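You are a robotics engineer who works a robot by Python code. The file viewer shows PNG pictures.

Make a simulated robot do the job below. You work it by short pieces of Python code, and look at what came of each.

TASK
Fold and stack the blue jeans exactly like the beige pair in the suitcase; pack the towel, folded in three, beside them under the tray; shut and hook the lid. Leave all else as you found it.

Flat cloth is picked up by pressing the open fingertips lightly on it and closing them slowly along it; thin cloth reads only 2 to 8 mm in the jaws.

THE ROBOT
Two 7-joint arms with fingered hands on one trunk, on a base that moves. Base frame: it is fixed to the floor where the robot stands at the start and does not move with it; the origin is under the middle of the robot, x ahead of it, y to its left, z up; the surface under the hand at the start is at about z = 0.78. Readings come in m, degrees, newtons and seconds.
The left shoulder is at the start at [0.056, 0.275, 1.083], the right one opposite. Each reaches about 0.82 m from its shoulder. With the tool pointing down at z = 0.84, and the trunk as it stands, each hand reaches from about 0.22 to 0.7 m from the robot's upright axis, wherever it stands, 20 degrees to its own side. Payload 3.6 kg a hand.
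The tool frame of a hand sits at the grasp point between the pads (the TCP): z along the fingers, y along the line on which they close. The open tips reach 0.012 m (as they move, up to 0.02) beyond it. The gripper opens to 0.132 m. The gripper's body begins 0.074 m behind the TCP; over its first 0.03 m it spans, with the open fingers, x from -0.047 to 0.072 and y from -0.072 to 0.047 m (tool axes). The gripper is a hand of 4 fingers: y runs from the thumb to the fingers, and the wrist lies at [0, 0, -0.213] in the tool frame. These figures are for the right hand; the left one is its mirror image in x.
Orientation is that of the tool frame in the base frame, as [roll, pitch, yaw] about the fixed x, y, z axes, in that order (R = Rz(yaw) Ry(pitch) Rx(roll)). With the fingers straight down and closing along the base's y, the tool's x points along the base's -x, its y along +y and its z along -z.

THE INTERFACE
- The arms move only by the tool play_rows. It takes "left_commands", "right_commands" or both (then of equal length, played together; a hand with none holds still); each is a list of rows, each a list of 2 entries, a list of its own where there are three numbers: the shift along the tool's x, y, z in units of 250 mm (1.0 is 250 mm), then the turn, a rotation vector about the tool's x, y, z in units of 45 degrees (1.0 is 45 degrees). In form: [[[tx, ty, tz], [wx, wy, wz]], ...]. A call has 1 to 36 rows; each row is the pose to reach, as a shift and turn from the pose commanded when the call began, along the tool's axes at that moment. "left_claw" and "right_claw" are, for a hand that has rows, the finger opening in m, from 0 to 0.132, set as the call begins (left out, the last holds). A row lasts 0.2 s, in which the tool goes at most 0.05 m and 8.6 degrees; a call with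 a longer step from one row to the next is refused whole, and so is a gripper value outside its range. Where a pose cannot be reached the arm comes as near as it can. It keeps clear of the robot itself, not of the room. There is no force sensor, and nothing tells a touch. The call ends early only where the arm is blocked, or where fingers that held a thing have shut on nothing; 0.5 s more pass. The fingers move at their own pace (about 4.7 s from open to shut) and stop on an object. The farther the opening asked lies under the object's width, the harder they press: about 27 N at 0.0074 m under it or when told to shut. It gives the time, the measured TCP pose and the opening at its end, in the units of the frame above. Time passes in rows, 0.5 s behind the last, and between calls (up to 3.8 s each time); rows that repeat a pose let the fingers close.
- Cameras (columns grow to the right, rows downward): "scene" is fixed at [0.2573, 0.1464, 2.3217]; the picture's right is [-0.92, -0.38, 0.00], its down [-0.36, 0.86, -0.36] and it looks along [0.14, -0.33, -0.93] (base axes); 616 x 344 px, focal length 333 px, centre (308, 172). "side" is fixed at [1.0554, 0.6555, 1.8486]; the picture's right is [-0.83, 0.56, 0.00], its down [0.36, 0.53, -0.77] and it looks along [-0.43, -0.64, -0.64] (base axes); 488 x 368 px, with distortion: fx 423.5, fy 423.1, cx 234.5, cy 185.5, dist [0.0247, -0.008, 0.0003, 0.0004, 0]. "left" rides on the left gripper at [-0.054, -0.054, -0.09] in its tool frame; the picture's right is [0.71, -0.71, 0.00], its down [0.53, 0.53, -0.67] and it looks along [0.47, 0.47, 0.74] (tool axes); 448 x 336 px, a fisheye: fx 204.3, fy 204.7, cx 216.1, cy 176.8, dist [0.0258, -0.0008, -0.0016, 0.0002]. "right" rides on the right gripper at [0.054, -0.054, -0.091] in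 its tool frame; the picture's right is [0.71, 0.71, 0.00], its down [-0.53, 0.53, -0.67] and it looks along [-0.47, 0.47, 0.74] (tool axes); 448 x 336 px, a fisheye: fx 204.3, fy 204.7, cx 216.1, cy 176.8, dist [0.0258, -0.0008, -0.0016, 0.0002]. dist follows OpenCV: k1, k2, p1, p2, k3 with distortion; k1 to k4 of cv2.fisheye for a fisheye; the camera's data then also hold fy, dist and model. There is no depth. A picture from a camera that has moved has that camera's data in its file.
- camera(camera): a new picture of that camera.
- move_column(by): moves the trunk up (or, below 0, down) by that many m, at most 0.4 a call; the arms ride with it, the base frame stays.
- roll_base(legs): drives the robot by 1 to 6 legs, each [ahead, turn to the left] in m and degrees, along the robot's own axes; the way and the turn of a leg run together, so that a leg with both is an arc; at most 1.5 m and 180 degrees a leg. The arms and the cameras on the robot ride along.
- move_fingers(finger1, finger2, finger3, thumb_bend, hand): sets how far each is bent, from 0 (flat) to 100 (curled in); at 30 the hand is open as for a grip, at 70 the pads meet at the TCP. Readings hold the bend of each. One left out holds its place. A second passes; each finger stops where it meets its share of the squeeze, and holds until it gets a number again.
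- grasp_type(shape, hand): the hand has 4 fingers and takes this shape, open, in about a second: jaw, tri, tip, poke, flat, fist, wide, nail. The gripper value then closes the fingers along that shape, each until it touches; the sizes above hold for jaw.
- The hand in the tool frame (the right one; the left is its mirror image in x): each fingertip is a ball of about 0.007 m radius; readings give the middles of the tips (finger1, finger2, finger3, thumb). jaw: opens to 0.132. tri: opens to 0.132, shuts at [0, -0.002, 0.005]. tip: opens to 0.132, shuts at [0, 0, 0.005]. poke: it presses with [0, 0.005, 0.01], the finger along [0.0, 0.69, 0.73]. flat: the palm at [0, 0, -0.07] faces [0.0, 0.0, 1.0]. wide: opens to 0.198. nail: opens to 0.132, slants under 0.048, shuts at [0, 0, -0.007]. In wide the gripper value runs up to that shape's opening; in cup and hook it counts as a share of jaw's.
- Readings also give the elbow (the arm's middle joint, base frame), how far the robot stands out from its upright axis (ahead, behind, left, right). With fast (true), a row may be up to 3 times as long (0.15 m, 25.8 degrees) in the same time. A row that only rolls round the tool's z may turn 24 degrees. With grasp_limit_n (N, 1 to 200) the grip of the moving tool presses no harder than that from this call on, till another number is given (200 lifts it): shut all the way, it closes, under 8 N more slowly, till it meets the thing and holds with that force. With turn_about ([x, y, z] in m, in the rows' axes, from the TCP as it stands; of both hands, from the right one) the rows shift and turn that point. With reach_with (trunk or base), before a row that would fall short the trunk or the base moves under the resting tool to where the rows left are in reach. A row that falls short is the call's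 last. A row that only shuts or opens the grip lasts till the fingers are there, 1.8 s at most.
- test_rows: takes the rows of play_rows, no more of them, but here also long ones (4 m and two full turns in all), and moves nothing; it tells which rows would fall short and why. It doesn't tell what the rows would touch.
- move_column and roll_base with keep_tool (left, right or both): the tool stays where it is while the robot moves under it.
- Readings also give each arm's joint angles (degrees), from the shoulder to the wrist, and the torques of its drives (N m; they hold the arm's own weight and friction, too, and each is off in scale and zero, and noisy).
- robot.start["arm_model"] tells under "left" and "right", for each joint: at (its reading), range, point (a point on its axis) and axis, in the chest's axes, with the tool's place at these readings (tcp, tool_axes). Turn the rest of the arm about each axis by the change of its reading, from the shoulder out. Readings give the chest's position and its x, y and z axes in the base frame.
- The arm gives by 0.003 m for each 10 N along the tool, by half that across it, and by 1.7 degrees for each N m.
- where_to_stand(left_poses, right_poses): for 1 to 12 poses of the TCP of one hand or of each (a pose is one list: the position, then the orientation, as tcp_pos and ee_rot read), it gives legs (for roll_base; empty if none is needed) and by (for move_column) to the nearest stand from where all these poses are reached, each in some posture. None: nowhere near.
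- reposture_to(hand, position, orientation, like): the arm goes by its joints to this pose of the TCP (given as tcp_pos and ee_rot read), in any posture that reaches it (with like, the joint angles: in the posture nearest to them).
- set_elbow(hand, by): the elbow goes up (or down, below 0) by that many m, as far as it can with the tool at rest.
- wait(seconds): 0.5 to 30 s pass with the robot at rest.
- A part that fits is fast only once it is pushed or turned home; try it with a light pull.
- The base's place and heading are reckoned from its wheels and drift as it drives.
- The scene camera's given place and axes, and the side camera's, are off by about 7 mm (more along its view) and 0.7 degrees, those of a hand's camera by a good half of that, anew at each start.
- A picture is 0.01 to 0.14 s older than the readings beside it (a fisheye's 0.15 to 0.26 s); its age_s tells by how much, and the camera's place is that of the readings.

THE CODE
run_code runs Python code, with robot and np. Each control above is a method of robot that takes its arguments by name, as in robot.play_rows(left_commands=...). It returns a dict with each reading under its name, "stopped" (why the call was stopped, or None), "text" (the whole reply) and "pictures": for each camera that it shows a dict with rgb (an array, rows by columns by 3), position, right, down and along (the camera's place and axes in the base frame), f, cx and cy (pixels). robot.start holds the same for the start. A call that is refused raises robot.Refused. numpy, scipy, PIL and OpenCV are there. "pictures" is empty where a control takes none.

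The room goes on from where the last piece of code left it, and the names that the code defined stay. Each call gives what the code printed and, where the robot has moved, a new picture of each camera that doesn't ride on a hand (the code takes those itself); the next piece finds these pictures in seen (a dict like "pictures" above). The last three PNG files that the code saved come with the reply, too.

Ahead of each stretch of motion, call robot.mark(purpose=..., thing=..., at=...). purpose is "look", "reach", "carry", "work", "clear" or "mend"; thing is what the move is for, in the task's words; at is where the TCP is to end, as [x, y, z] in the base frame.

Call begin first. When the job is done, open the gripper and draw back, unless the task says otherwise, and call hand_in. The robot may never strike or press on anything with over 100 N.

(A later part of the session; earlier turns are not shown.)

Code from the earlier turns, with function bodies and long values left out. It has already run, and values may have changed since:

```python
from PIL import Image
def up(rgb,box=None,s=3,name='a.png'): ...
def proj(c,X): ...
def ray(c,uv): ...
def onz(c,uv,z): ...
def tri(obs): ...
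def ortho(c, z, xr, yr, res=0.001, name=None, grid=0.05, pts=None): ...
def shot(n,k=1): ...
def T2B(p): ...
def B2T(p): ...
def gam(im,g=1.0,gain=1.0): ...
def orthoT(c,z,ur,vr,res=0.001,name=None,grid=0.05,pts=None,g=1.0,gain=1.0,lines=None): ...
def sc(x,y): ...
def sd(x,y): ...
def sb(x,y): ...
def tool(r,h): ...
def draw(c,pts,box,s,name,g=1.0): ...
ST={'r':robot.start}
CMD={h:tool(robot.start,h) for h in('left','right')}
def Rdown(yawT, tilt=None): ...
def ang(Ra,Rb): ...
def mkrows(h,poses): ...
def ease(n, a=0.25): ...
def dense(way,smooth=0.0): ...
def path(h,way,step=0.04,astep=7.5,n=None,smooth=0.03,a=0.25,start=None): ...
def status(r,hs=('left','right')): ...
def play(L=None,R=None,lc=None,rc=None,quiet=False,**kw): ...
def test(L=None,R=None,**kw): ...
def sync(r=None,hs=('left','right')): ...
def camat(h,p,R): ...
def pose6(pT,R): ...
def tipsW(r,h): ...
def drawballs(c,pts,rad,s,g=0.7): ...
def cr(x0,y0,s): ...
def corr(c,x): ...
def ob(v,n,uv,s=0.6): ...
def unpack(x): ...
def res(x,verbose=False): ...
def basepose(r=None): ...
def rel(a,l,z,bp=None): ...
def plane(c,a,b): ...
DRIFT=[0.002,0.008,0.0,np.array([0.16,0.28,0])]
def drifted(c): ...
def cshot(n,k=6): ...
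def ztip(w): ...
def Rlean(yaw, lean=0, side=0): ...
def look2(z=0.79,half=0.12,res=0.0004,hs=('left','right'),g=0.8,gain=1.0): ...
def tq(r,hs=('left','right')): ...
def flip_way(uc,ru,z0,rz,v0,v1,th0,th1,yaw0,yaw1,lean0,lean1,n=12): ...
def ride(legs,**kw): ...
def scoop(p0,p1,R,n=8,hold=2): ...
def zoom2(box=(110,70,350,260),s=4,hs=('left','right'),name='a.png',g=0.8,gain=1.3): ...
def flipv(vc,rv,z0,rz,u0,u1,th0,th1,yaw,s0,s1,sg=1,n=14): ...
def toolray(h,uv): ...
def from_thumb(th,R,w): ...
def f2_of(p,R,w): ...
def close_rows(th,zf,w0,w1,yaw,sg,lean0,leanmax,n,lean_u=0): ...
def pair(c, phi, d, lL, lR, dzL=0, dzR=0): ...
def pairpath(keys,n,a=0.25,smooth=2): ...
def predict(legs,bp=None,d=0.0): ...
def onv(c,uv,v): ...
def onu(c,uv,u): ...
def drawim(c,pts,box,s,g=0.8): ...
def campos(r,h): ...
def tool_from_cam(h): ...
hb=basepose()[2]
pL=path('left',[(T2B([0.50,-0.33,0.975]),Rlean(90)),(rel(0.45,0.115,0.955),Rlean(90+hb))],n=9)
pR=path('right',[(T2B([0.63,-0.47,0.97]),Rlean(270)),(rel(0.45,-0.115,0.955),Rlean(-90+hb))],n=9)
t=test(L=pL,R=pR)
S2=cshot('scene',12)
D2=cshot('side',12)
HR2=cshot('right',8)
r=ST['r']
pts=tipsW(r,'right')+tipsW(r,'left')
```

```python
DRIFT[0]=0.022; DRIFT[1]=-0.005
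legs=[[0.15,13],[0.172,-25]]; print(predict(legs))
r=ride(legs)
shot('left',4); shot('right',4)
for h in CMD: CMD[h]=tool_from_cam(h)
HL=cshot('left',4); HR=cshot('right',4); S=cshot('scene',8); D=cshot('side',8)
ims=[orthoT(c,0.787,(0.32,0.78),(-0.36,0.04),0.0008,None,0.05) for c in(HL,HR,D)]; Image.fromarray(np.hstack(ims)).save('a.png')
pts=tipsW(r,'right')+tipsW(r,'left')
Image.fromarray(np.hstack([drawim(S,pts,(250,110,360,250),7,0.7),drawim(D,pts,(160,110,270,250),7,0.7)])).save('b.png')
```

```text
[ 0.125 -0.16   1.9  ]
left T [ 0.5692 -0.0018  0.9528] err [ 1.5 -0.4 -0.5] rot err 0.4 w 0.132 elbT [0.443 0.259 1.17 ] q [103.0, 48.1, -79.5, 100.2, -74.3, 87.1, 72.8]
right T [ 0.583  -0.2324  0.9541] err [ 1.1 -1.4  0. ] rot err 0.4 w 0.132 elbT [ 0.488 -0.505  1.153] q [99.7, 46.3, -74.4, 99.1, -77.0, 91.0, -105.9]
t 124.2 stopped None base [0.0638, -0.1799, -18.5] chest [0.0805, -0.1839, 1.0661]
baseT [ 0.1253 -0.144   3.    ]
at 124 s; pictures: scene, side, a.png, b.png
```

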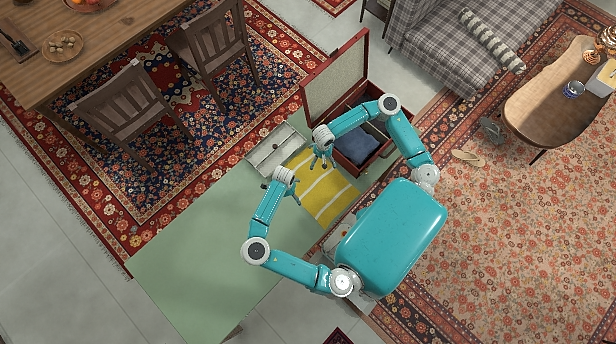

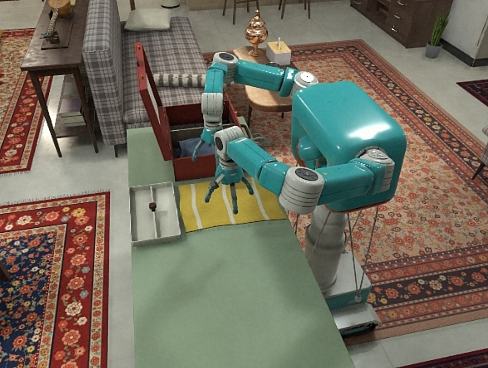

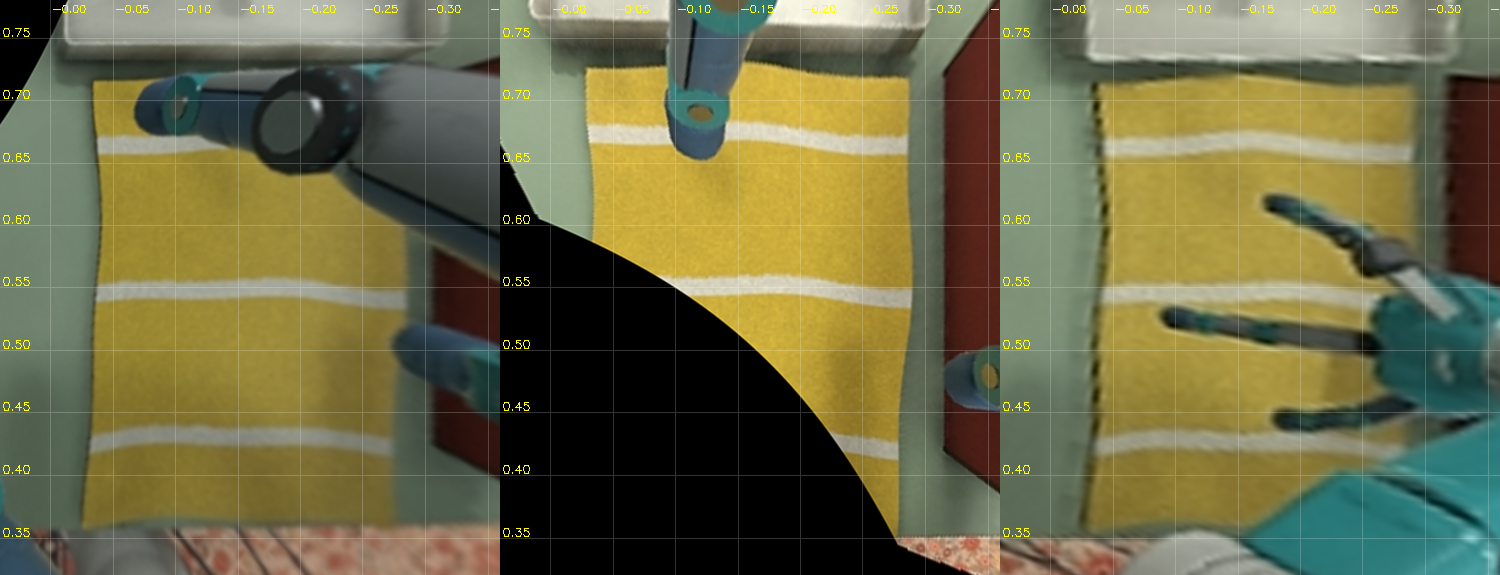

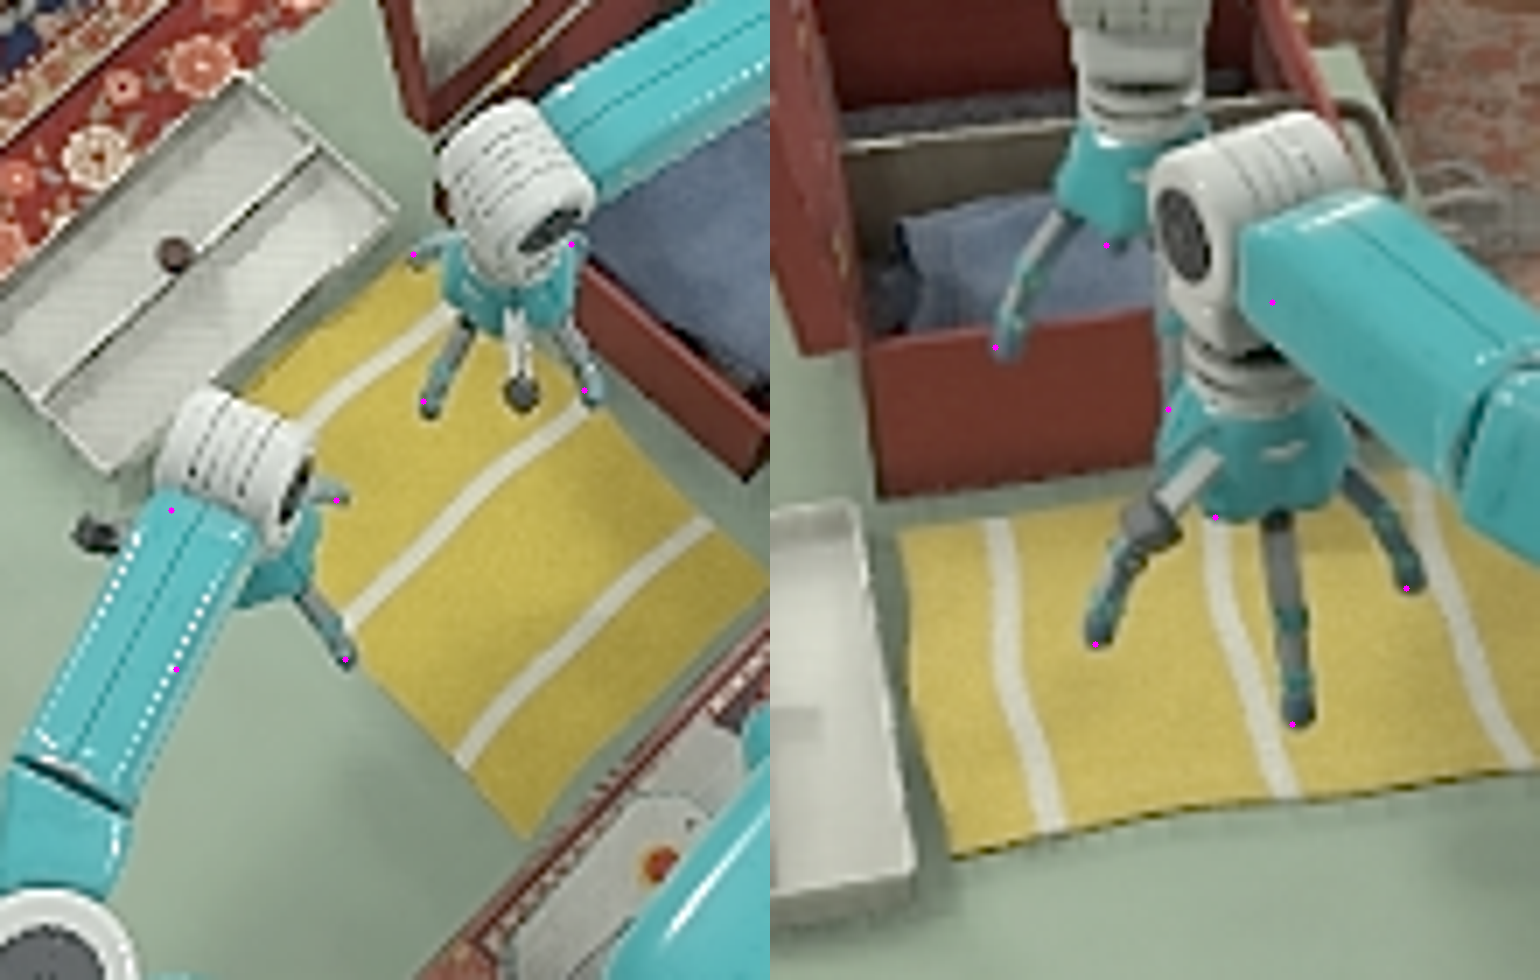

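```python
robot.mark(purpose='reach',thing='towel, near corners',at=T2B([0.365,-0.15,0.80]).tolist())
RL=Rlean(90); RR=Rlean(270)
pL=path('left',[(T2B([0.41,-0.05,0.915]),RL),(T2B([0.365,-0.058,0.835]),RL)],n=14)
pR=path('right',[(T2B([0.41,-0.238,0.925]),RR),(T2B([0.365,-0.243,0.835]),RR)],n=14)
t=test(L=pL+[(T2B([0.365,-0.058,0.797]),RL)],R=pR+[(T2B([0.365,-0.243,0.797]),RR)])
if 'every row is in reach' in t['text']:
    r=play(L=pL,R=pR,lc=0.06,rc=0.06); tq(r); look2(z=0.786)
```

```text
every row is in reach
left fingertips at the last pose, as now bent (base frame): [[0.345, -0.119, 0.792], [0.251, -0.161, 0.792], [0.292, -0.255, 0.792], [0.387, -0.214, 0.792]]
right fingertips at the last pose, as now bent (base frame): [[0.278, -0.292, 0.791], [0.318, -0.387, 0.792], [0.225, -0.428, 0.792], [0.183, -0.334, 0.792]]
left T [ 0.3652 -0.0576  0.8348] err [ 0.2  0.4 -0.2] rot err 0.1 w 0.0592 elbT [0.472 0.199 1.125] q [98.8, 34.4, -88.2, 136.5, -93.4, 74.0, 118.9]
right T [ 0.3666 -0.2429  0.8351] err [1.6 0.1 0.1] rot err 0.3 w 0.0597 elbT [ 0.5   -0.492  1.101] q [92.0, 41.2, -84.6, 143.5, -95.9, 79.7, -55.7]
t 128.0 stopped None base [0.0638, -0.1799, -18.4] chest [0.0805, -0.1836, 1.0659]
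left tq [14.9, 3.53, 5.09, 1.26, -0.03, 0.28, 0.15] tips [[-0.0375, 0.0002, 0.0048], [0.0005, 0.0373, 0.005], [0.0367, 0.0, 0.0055], [0.0002, -0.0368, 0.0063]] bend [52.0, 52.0, 52.0, 52.0]
right tq [10.93, 3.16, 4.05, -0.01, 0.02, -0.12, 0.0] tips [[0.0366, 0.0007, 0.0048], [0.0002, 0.0352, 0.0047], [-0.0361, 0.0007, 0.0053], [-0.0001, -0.0371, 0.0051]] bend [52.0, 52.0, 52.0, 52.0]
at 128 s; pictures: scene, side, a.png, b.png
```

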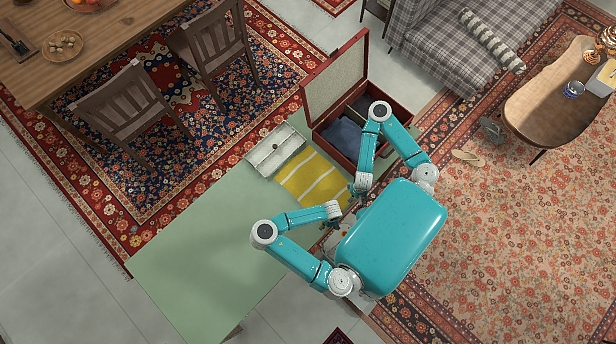

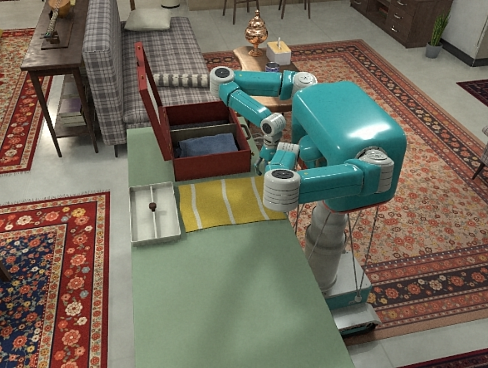

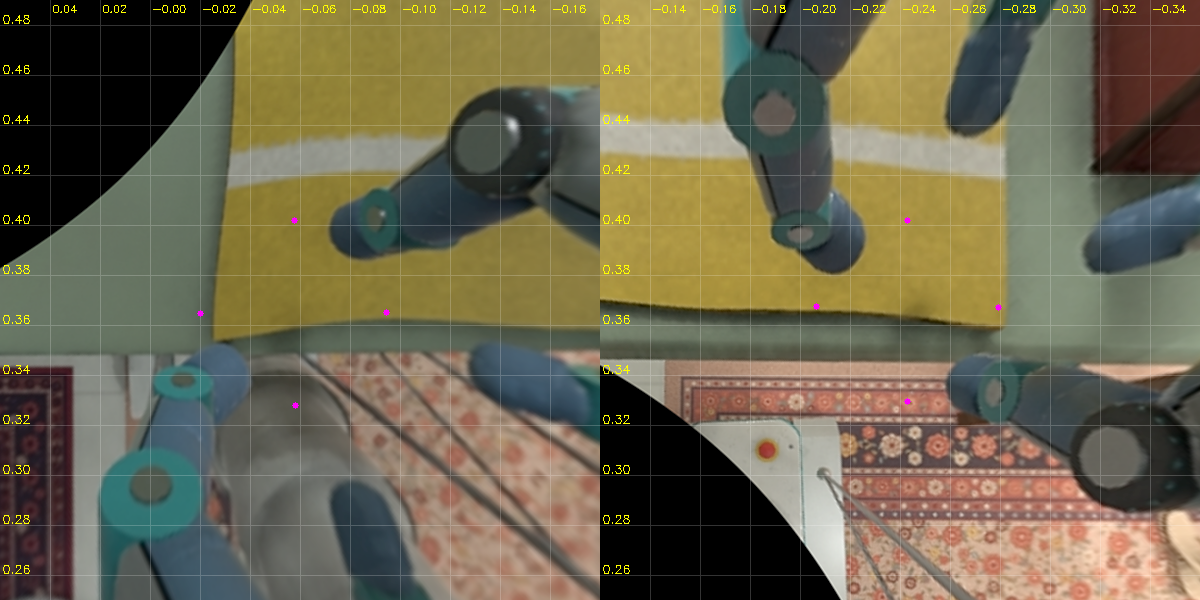

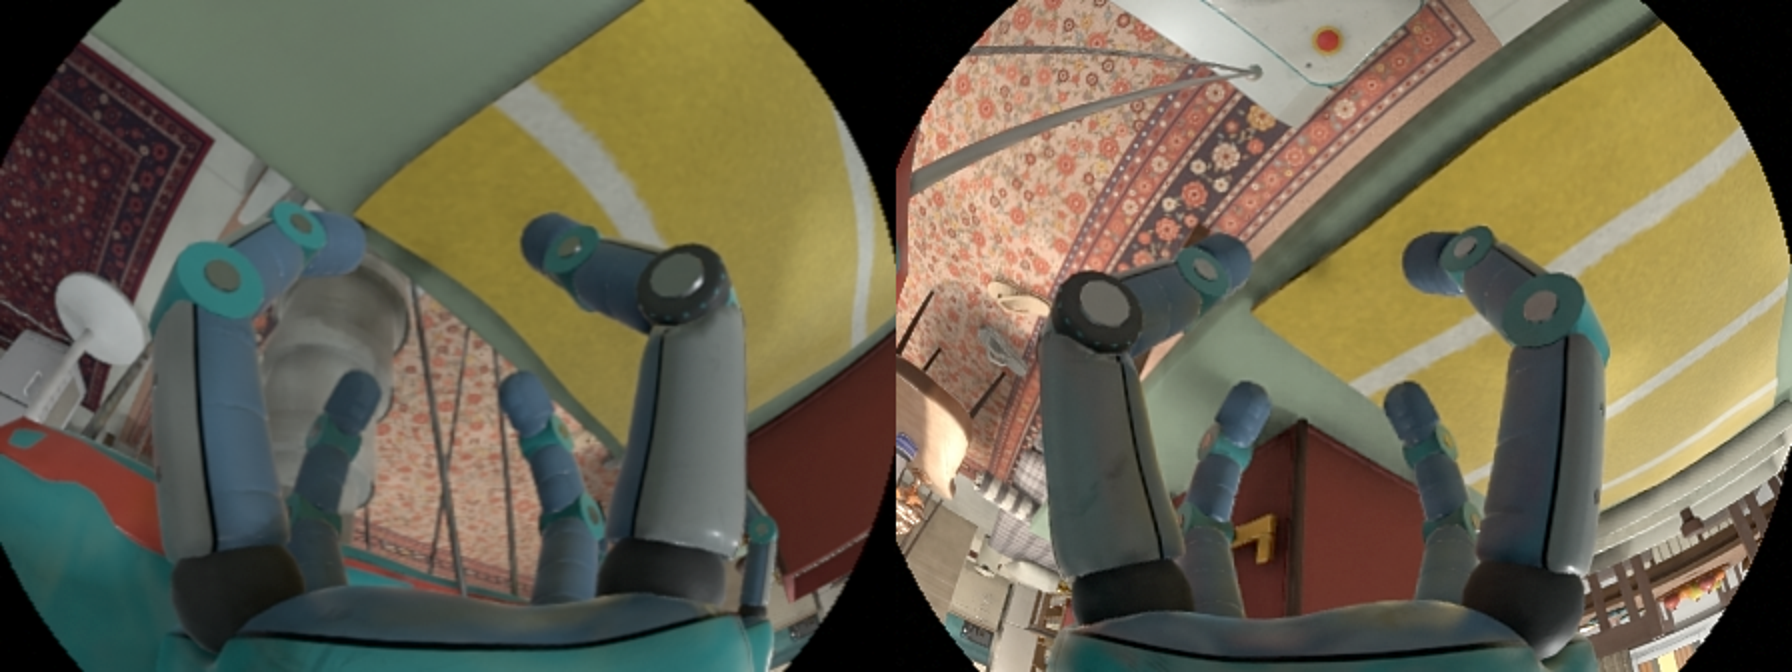

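```python
gL=np.array([0.359,-0.058,0.7945]); gR=np.array([0.362,-0.245,0.796])
pL=path('left',[(T2B(gL),RL)],n=6,a=0.4); pR=path('right',[(T2B(gR),RR)],n=6,a=0.4)
t=test(L=pL,R=pR)
if 'every row is in reach' in t['text']:
    r=play(L=pL,R=pR); tq(r); look2(z=0.786)
```

```text
every row is in reach
left fingertips at the last pose, as now bent (base frame): [[0.327, -0.151, 0.789], [0.279, -0.172, 0.789], [0.3, -0.22, 0.789], [0.347, -0.199, 0.788]]
right fingertips at the last pose, as now bent (base frame): [[0.261, -0.328, 0.791], [0.281, -0.374, 0.791], [0.235, -0.395, 0.791], [0.213, -0.348, 0.791]]
left T [ 0.3596 -0.058   0.7949] err [0.6 0.  0.4] rot err 0.2 w 0.0594 elbT [0.477 0.192 1.093] q [94.2, 31.3, -93.2, 135.6, -101.7, 73.2, 121.5]
right T [ 0.3637 -0.2446  0.797 ] err [1.7 0.4 1. ] rot err 0.3 w 0.06 elbT [ 0.501 -0.489  1.069] q [87.2, 39.0, -89.8, 142.5, -104.7, 79.2, -54.5]
t 129.7 stopped None base [0.0638, -0.1799, -18.4] chest [0.0803, -0.1835, 1.066]
left tq [14.07, 3.0, 4.01, 3.53, 0.03, 0.21, 0.22] tips [[-0.0375, 0.0002, 0.0048], [0.0005, 0.0373, 0.005], [0.0367, 0.0, 0.0055], [0.0002, -0.0368, 0.0063]] bend [52.0, 52.0, 52.0, 52.0]
right tq [9.91, 2.57, 2.78, 1.02, 0.12, -0.26, 0.03] tips [[0.0366, 0.0007, 0.0048], [0.0002, 0.0376, 0.0051], [-0.0361, 0.0007, 0.0053], [-0.0001, -0.0371, 0.0051]] bend [52.0, 52.0, 52.0, 52.0]
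at 130 s; pictures: scene, side, a.png, b.png
```

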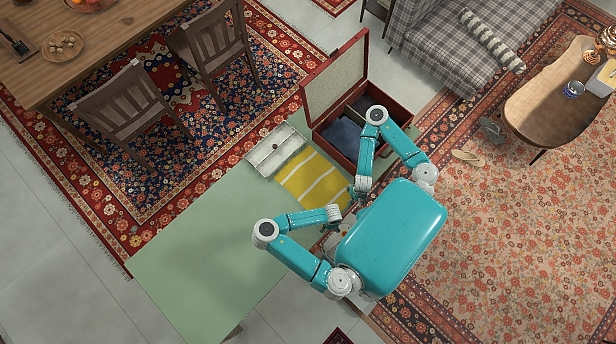

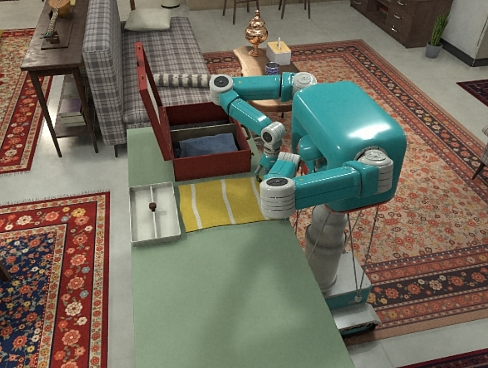

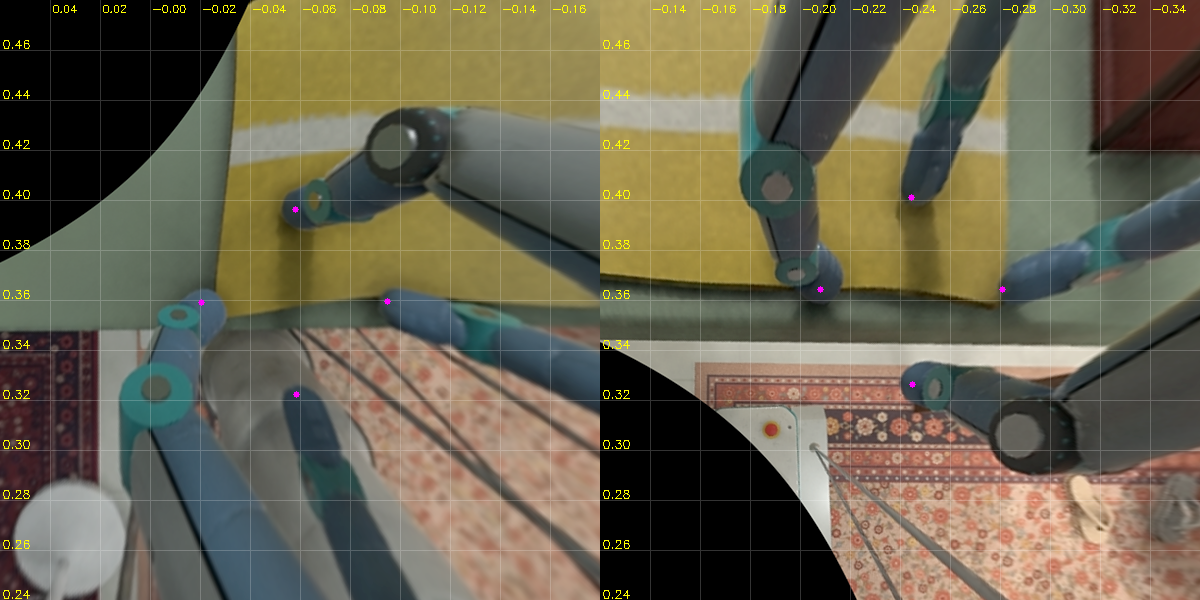

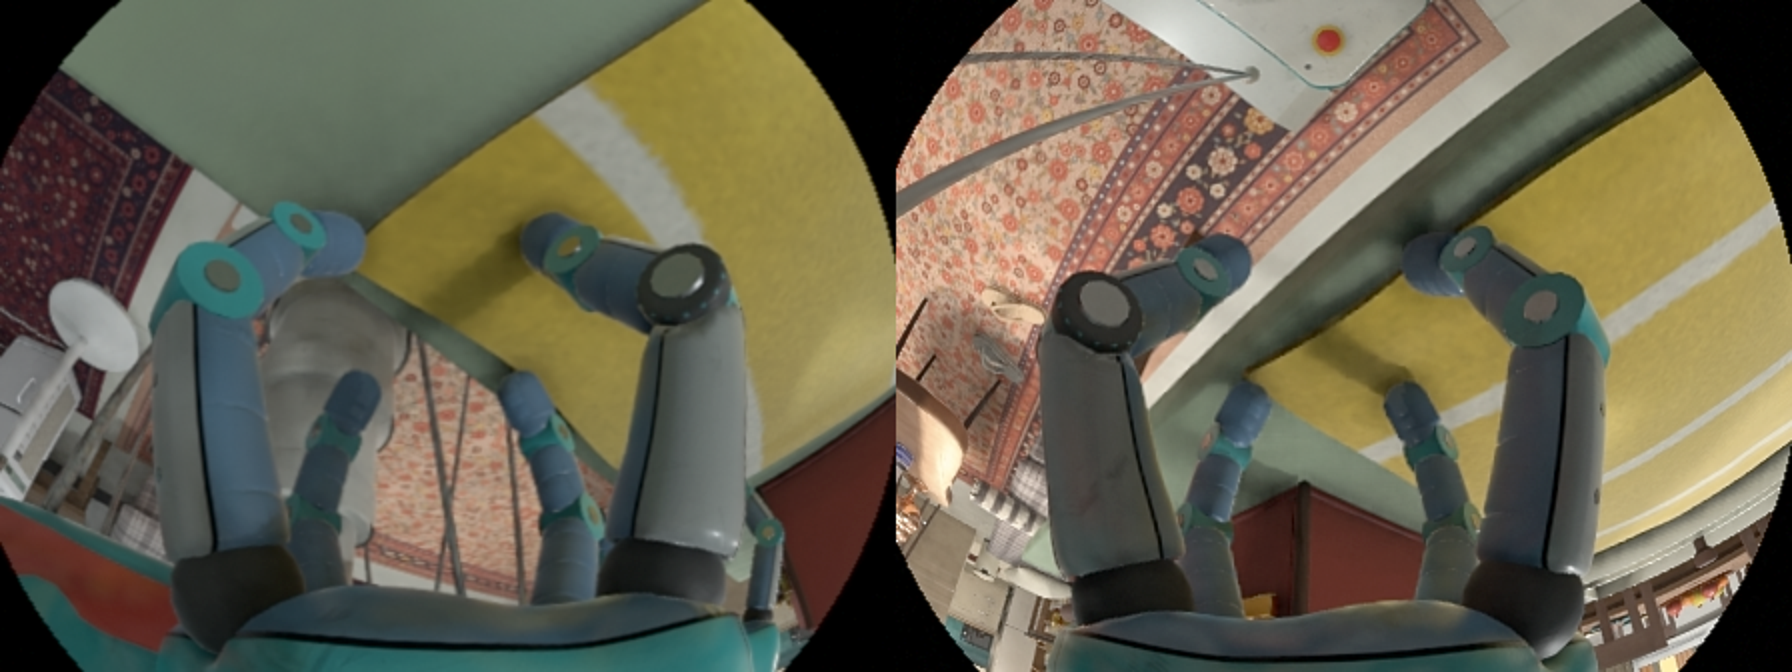

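```python
pL=scoop(gL-[0,0,0.0008],gL+[0.029,0,-0.0008],RL,11,1); pR=scoop(gR-[0,0,0.0006],gR+[0.029,0,-0.0006],RR,11,1)
r=play(L=pL,R=pR,lc=0.0,rc=0.0); tq(r)
robot.mark(purpose='work',thing='towel, near third folded in',at=T2B([0.52,-0.15,0.81]).tolist())
pL=path('left',[(T2B([0.387,-0.058,0.815]),RL)],n=4); pR=path('right',[(T2B([0.39,-0.245,0.816]),RR)],n=4)
r=play(L=pL,R=pR); tq(r)
shot('left',2); shot('right',2); look2(z=0.80)
D=cshot('side',8); up(gam(D['rgb'],0.8,1.1),(175,140,305,250),8,'c.png')
```

```text
left T [ 0.3884 -0.0593  0.7955] err [ 0.4 -1.3  1.8] rot err 0.4 w 0.0016 elbT [0.474 0.202 1.1  ] q [94.7, 33.4, -93.3, 131.0, -99.3, 71.4, 114.5]
right T [ 0.3923 -0.2436  0.797 ] err [1.3 1.4 1.6] rot err 0.2 w 0.0008 elbT [ 0.497 -0.504  1.076] q [87.3, 41.9, -89.3, 138.2, -102.9, 77.5, -61.8]
t 132.6 stopped None base [0.0638, -0.1799, -18.5] chest [0.0801, -0.1834, 1.0665]
left tq [14.83, 3.44, 2.28, 2.81, 0.32, 1.17, 0.19] tips [[-0.0051, 0.0002, 0.0056], [0.0006, 0.0042, 0.0064], [0.0113, 0.0003, 0.0061], [0.0004, -0.0102, 0.0059]] bend [71.0, 70.0, 67.0, 69.0]
right tq [9.61, 3.36, 1.43, 0.29, 0.38, 0.87, 0.06] tips [[0.0103, -0.0003, 0.003], [0.0003, 0.0125, 0.0056], [-0.0096, 0.0007, 0.0058], [-0.0003, -0.0017, 0.0058]] bend [69.0, 67.0, 68.0, 70.0]
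left T [ 0.3878 -0.0592  0.8143] err [ 0.8 -1.2 -0.7] rot err 0.4 w 0.0013 elbT [0.473 0.204 1.112] q [96.5, 34.6, -91.1, 132.0, -96.0, 72.3, 114.2]
right T [ 0.3917 -0.243   0.8157] err [ 1.7  2.  -0.3] rot err 0.2 w 0.0007 elbT [ 0.497 -0.505  1.089] q [89.2, 42.8, -87.0, 139.2, -99.3, 78.1, -61.9]
t 133.8 stopped None base [0.0638, -0.1799, -18.5] chest [0.0804, -0.1835, 1.0666]
left tq [16.14, 4.93, 3.69, 2.31, 0.39, 1.38, 0.16] tips [[-0.0057, 0.0, 0.0041], [0.0001, 0.0028, 0.0058], [0.0086, 0.0004, 0.0062], [0.0004, -0.0102, 0.0059]] bend [71.0, 71.0, 68.0, 69.0]
right tq [11.31, 4.36, 2.48, 1.08, 0.79, 1.11, 0.01] tips [[0.0103, -0.0003, 0.003], [0.0003, 0.0125, 0.0056], [-0.009, 0.0002, 0.0047], [0.0002, -0.0017, 0.0053]] bend [70.0, 67.0, 69.0, 70.0]
at 134 s; pictures: scene, side, a.png, b.png, c.png
```

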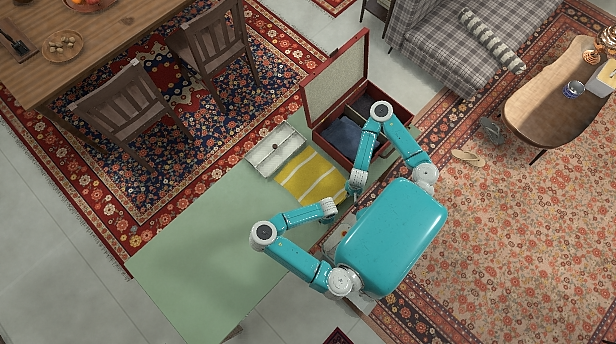

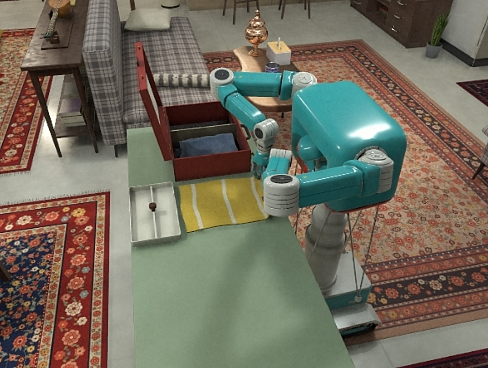

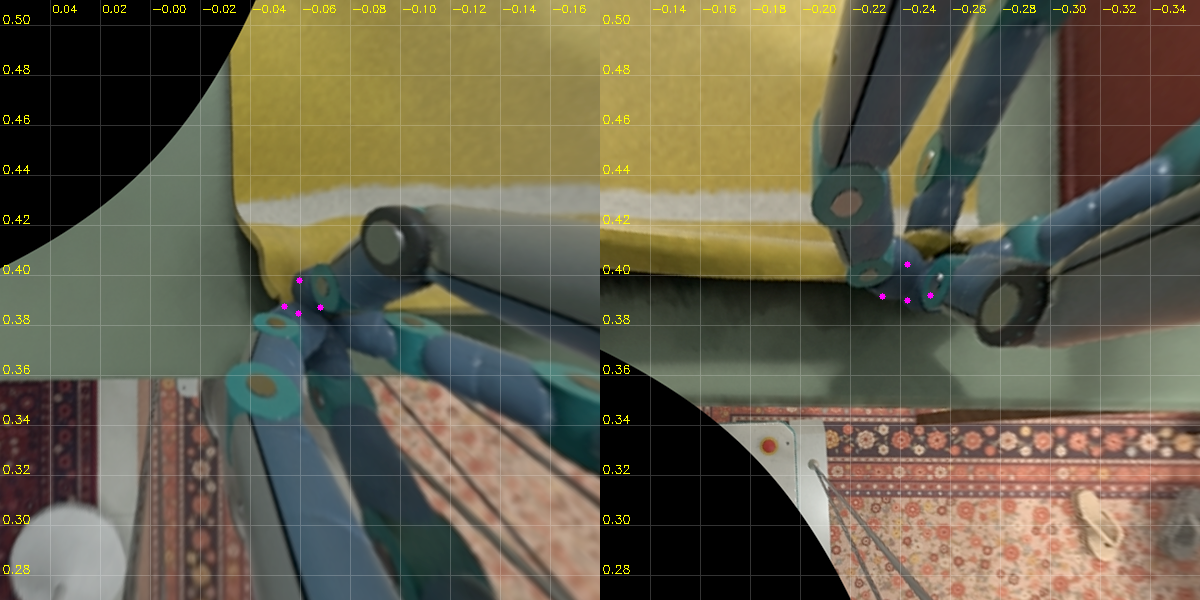

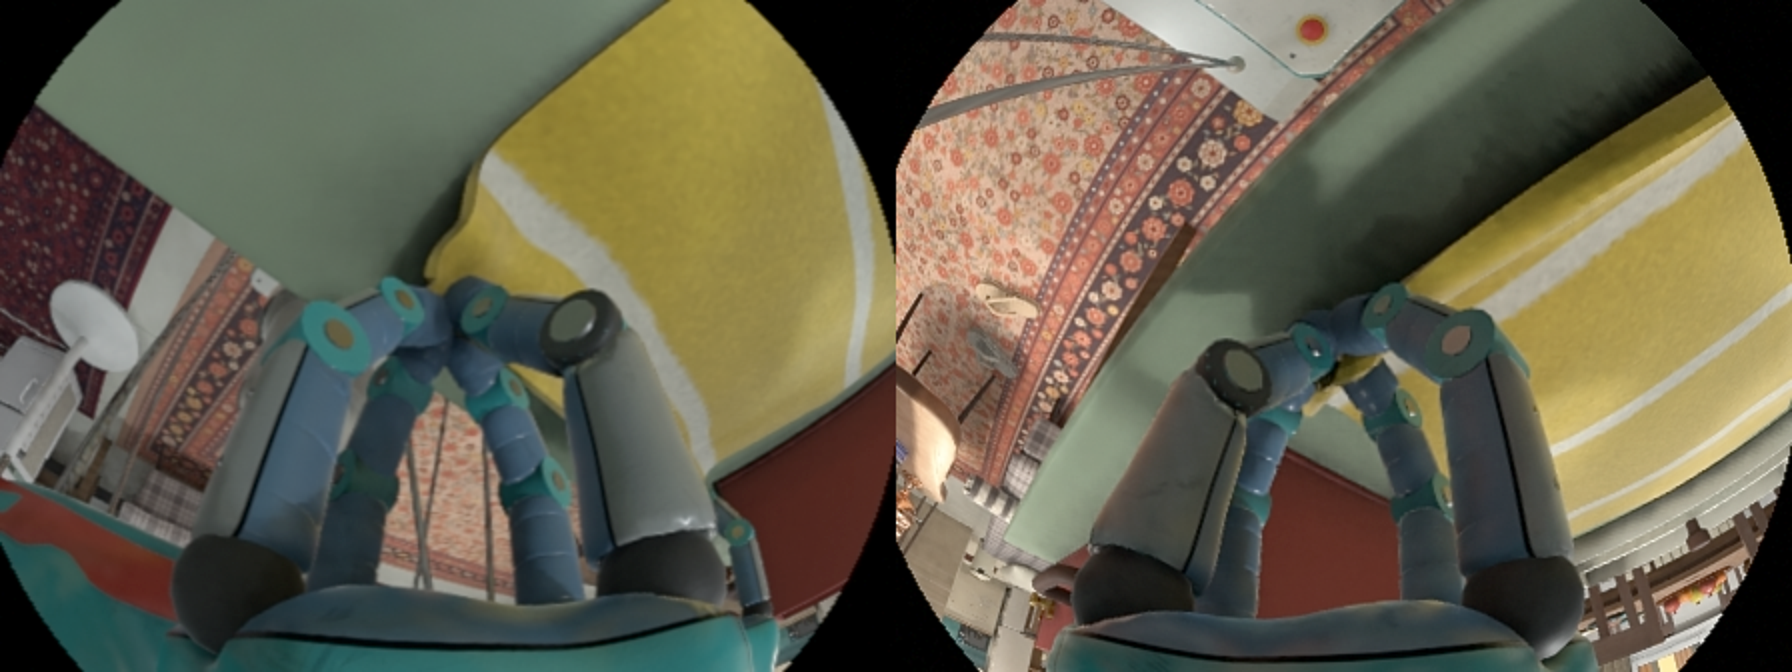

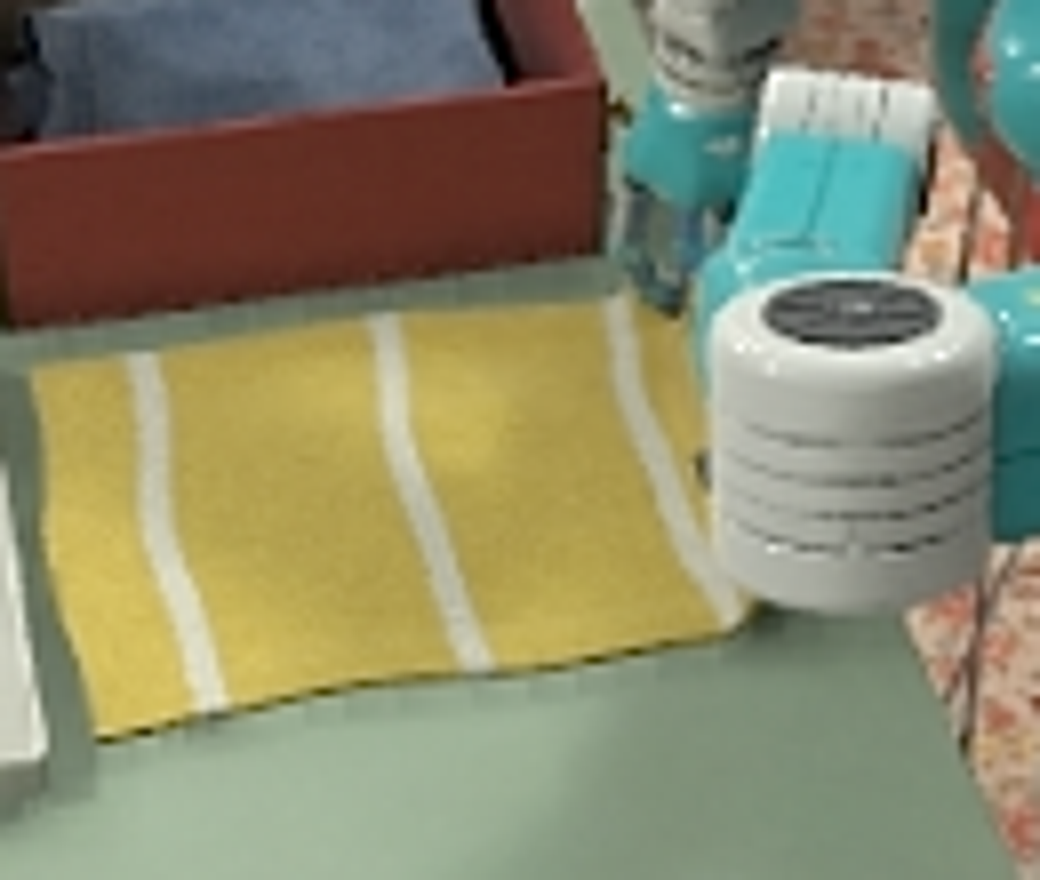

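```python
pL=path('left',[(T2B([0.387,-0.0625,0.811]),RL)],n=2); pR=path('right',[(T2B([0.39,-0.2405,0.812]),RR)],n=2)
r=play(L=pL,R=pR,quiet=True)
r=ride([[-0.04,0]]); tq(r)
shot('left',3); shot('right',3)
for h in CMD: CMD[h]=tool_from_cam(h); print(h,B2T(CMD[h][0]))
HL=cshot('left',4); HR=cshot('right',4); S=cshot('scene',8); D=cshot('side',8)
ims=[orthoT(c,0.787,(0.30,0.78),(-0.36,0.04),0.0008,None,0.05) for c in(S,HR,D)]; Image.fromarray(np.hstack(ims)).save('a.png')
up(gam(np.hstack([HL['rgb'],HR['rgb']]),0.8,1.1),None,2,'b.png')
```

```text
left T [ 0.3467 -0.0643  0.8113] err [-3.1 -2.3  0.3] rot err 0.2 w 0.0012 elbT [0.434 0.198 1.11 ] q [96.3, 33.6, -91.3, 131.4, -96.5, 72.5, 114.6]
right T [ 0.3507 -0.2426  0.8115] err [-2.4 -2.6 -0.5] rot err 0.3 w 0.0006 elbT [ 0.458 -0.502  1.085] q [88.9, 41.8, -87.4, 138.6, -99.8, 78.4, -61.4]
t 136.0 stopped None base [0.0293, -0.1663, -18.4] chest [0.0418, -0.1708, 1.0667]
baseT [ 0.0882 -0.144   3.1   ]
left tq [16.15, 3.4, 4.61, 2.04, 0.11, 0.6, 0.14] tips [[-0.0057, 0.0, 0.0041], [0.0001, 0.0028, 0.0058], [0.0086, 0.0004, 0.0062], [0.0004, -0.0102, 0.0059]] bend [71.0, 71.0, 69.0, 69.0]
right tq [11.27, 3.19, 3.7, 0.58, 0.2, 0.27, 0.05] tips [[0.0103, -0.0003, 0.003], [0.0003, 0.0125, 0.0056], [-0.009, 0.0002, 0.0047], [0.0002, -0.0017, 0.0053]] bend [70.0, 67.0, 69.0, 70.0]
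left [ 0.3467 -0.0646  0.8112]
right [ 0.3496 -0.2424  0.8114]
at 136 s; pictures: scene, side, a.png, b.png
```

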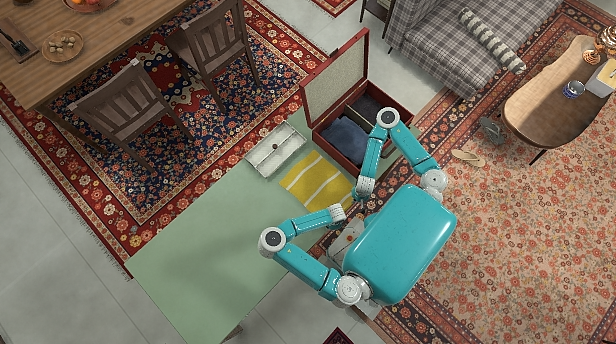

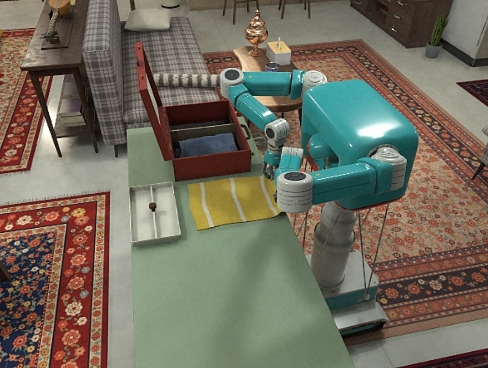

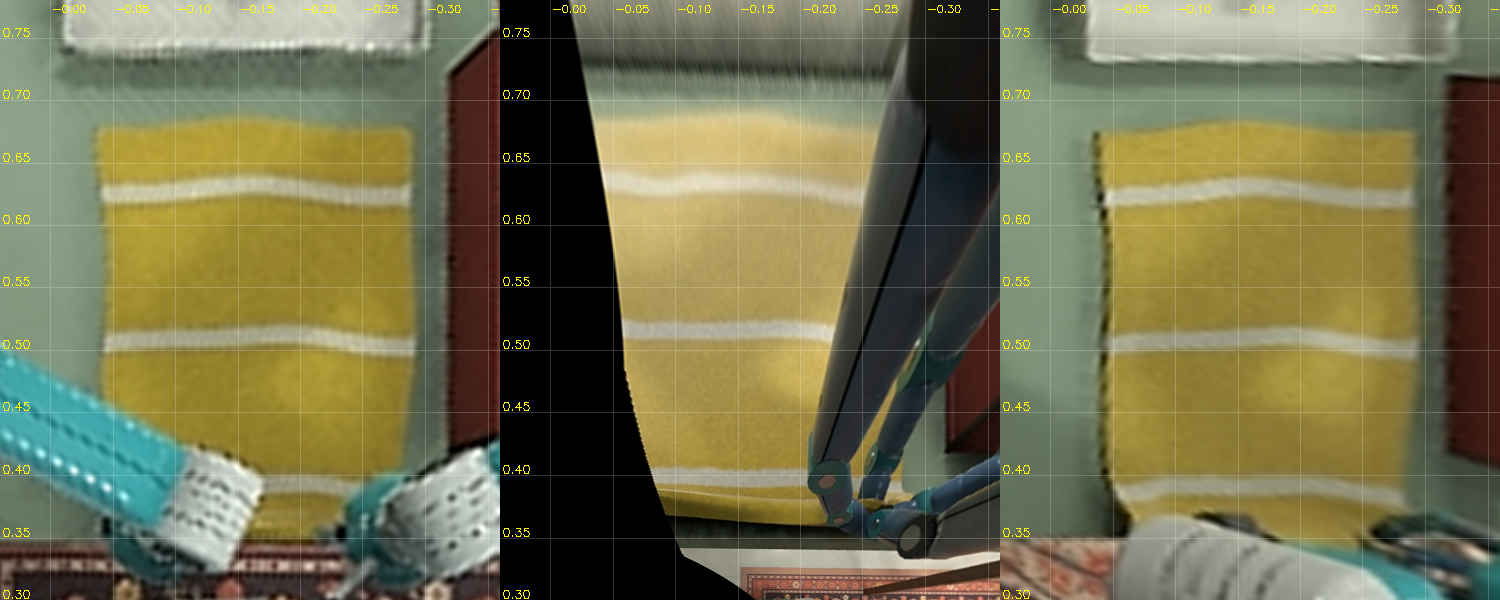

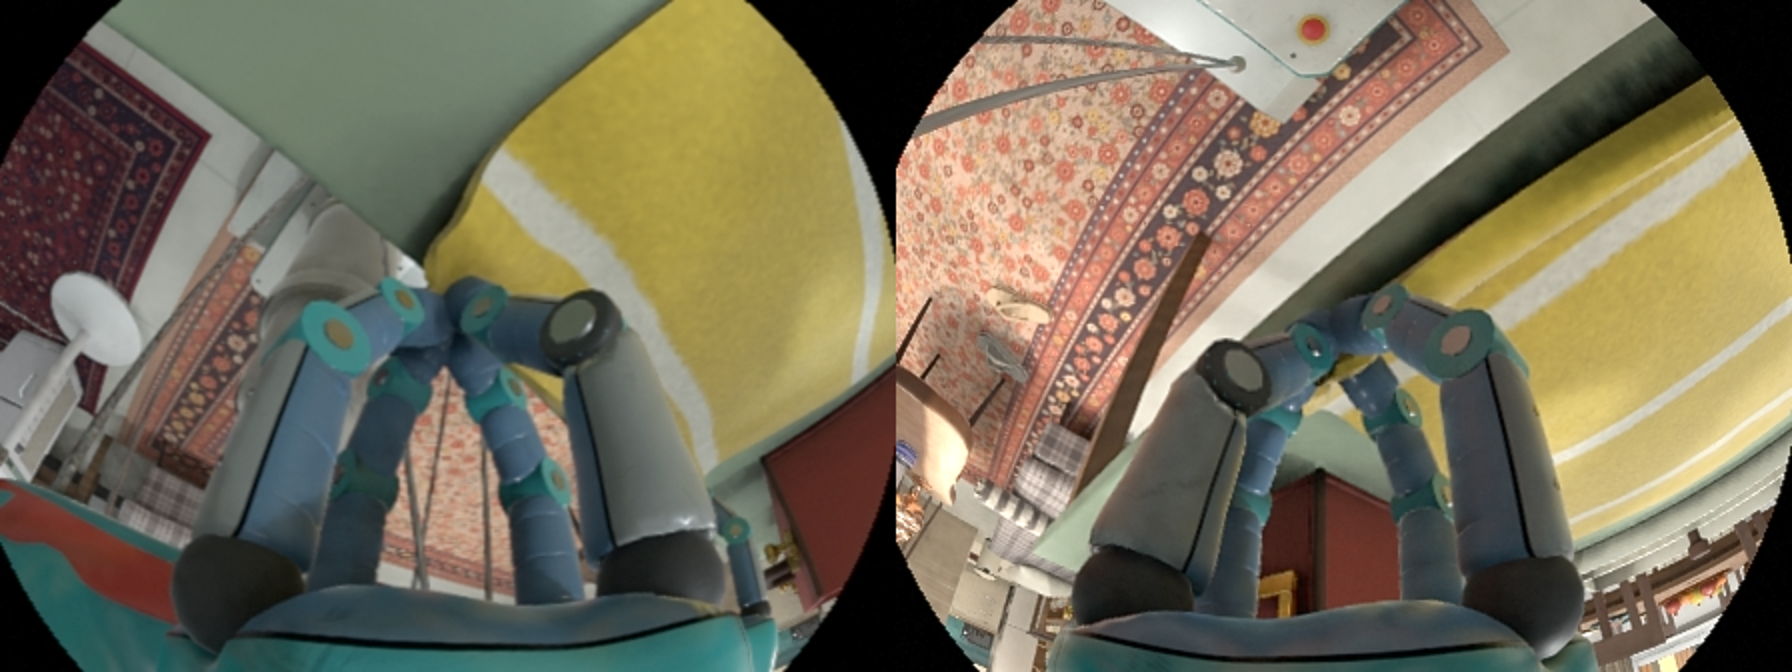

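```python
def towel_arc(uc,ru,z0,rz,th0,th1,vL0,vL1,vR0,vR1,l0,l1,sg,yL=90,yR=270,n=14):
    WL=[];WR=[]
    for k in range(1,n+1):
        f=k/n; th=np.radians(th0+(th1-th0)*f); u=uc-sg*ru*np.cos(th); z=z0+rz*np.sin(th); l=l0+(l1-l0)*f
        WL.append((T2B([u,vL0+(vL1-vL0)*f,z]),Rlean(yL,l))); WR.append((T2B([u,vR0+(vR1-vR0)*f,z]),Rlean(yR,l)))
    return WL,WR
WL,WR=towel_arc(0.437,0.089,0.80,0.075,9,169,-0.0646,-0.071,-0.2424,-0.248,0,28,1)
pL=path('left',WL,n=14,smooth=0.008); pR=path('right',WR,n=14,smooth=0.008); print(B2T(pL[-1][0]))
t=test(L=pL,R=pR)
if 'every row is in reach' in t['text']:
    r=play(L=pL,R=pR); tq(r)
    shot('left',3); shot('right',3); HL=cshot('left',4); HR=cshot('right',4); S=cshot('scene',8); D=cshot('side',8)
    ims=[orthoT(c,0.79,(0.30,0.78),(-0.36,0.04),0.0008,None,0.05) for c in(S,HL,D)]; Image.fromarray(np.hstack(ims)).save('a.png')
    up(gam(np.hstack([HL['rgb'],HR['rgb']]),0.8,1.1),None,2,'b.png')
```

```text
[ 0.5244 -0.071   0.8143]
every row is in reach
left fingertips at the last pose, as now bent (base frame): [[0.462, -0.252, 0.811], [0.457, -0.256, 0.81], [0.456, -0.265, 0.809], [0.468, -0.26, 0.804]]
right fingertips at the last pose, as now bent (base frame): [[0.4, -0.414, 0.812], [0.406, -0.427, 0.804], [0.392, -0.431, 0.81], [0.394, -0.422, 0.811]]
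left T [ 0.524  -0.0712  0.8146] err [-0.4 -0.2  0.3] rot err 0.3 w 0.001 elbT [0.441 0.147 1.057] q [89.6, 21.7, -84.4, 63.0, -64.0, 94.3, 54.1]
right T [ 0.5263 -0.2477  0.8156] err [2.  0.3 1.3] rot err 0.1 w 0.0009 elbT [ 0.463 -0.482  1.052] q [83.9, 36.2, -80.0, 77.6, -67.4, 93.8, -120.4]
t 139.3 stopped None base [0.0295, -0.1663, -18.4] chest [0.0427, -0.1711, 1.0667]
left tq [21.14, 5.13, 4.38, 0.3, -0.18, 0.78, 0.15] tips [[-0.0057, 0.0, 0.0041], [0.0001, 0.0028, 0.0058], [0.0078, -0.0002, 0.0052], [0.0003, -0.0091, 0.0045]] bend [71.0, 71.0, 70.0, 69.0]
right tq [14.62, 4.91, 3.86, -0.1, -0.12, 0.72, 0.06] tips [[0.0075, 0.0009, 0.0006], [-0.0006, 0.0131, 0.0027], [-0.009, 0.0002, 0.0047], [-0.0002, -0.0007, 0.0045]] bend [71.0, 68.0, 69.0, 70.0]
at 139 s; pictures: scene, side, a.png, b.png
```

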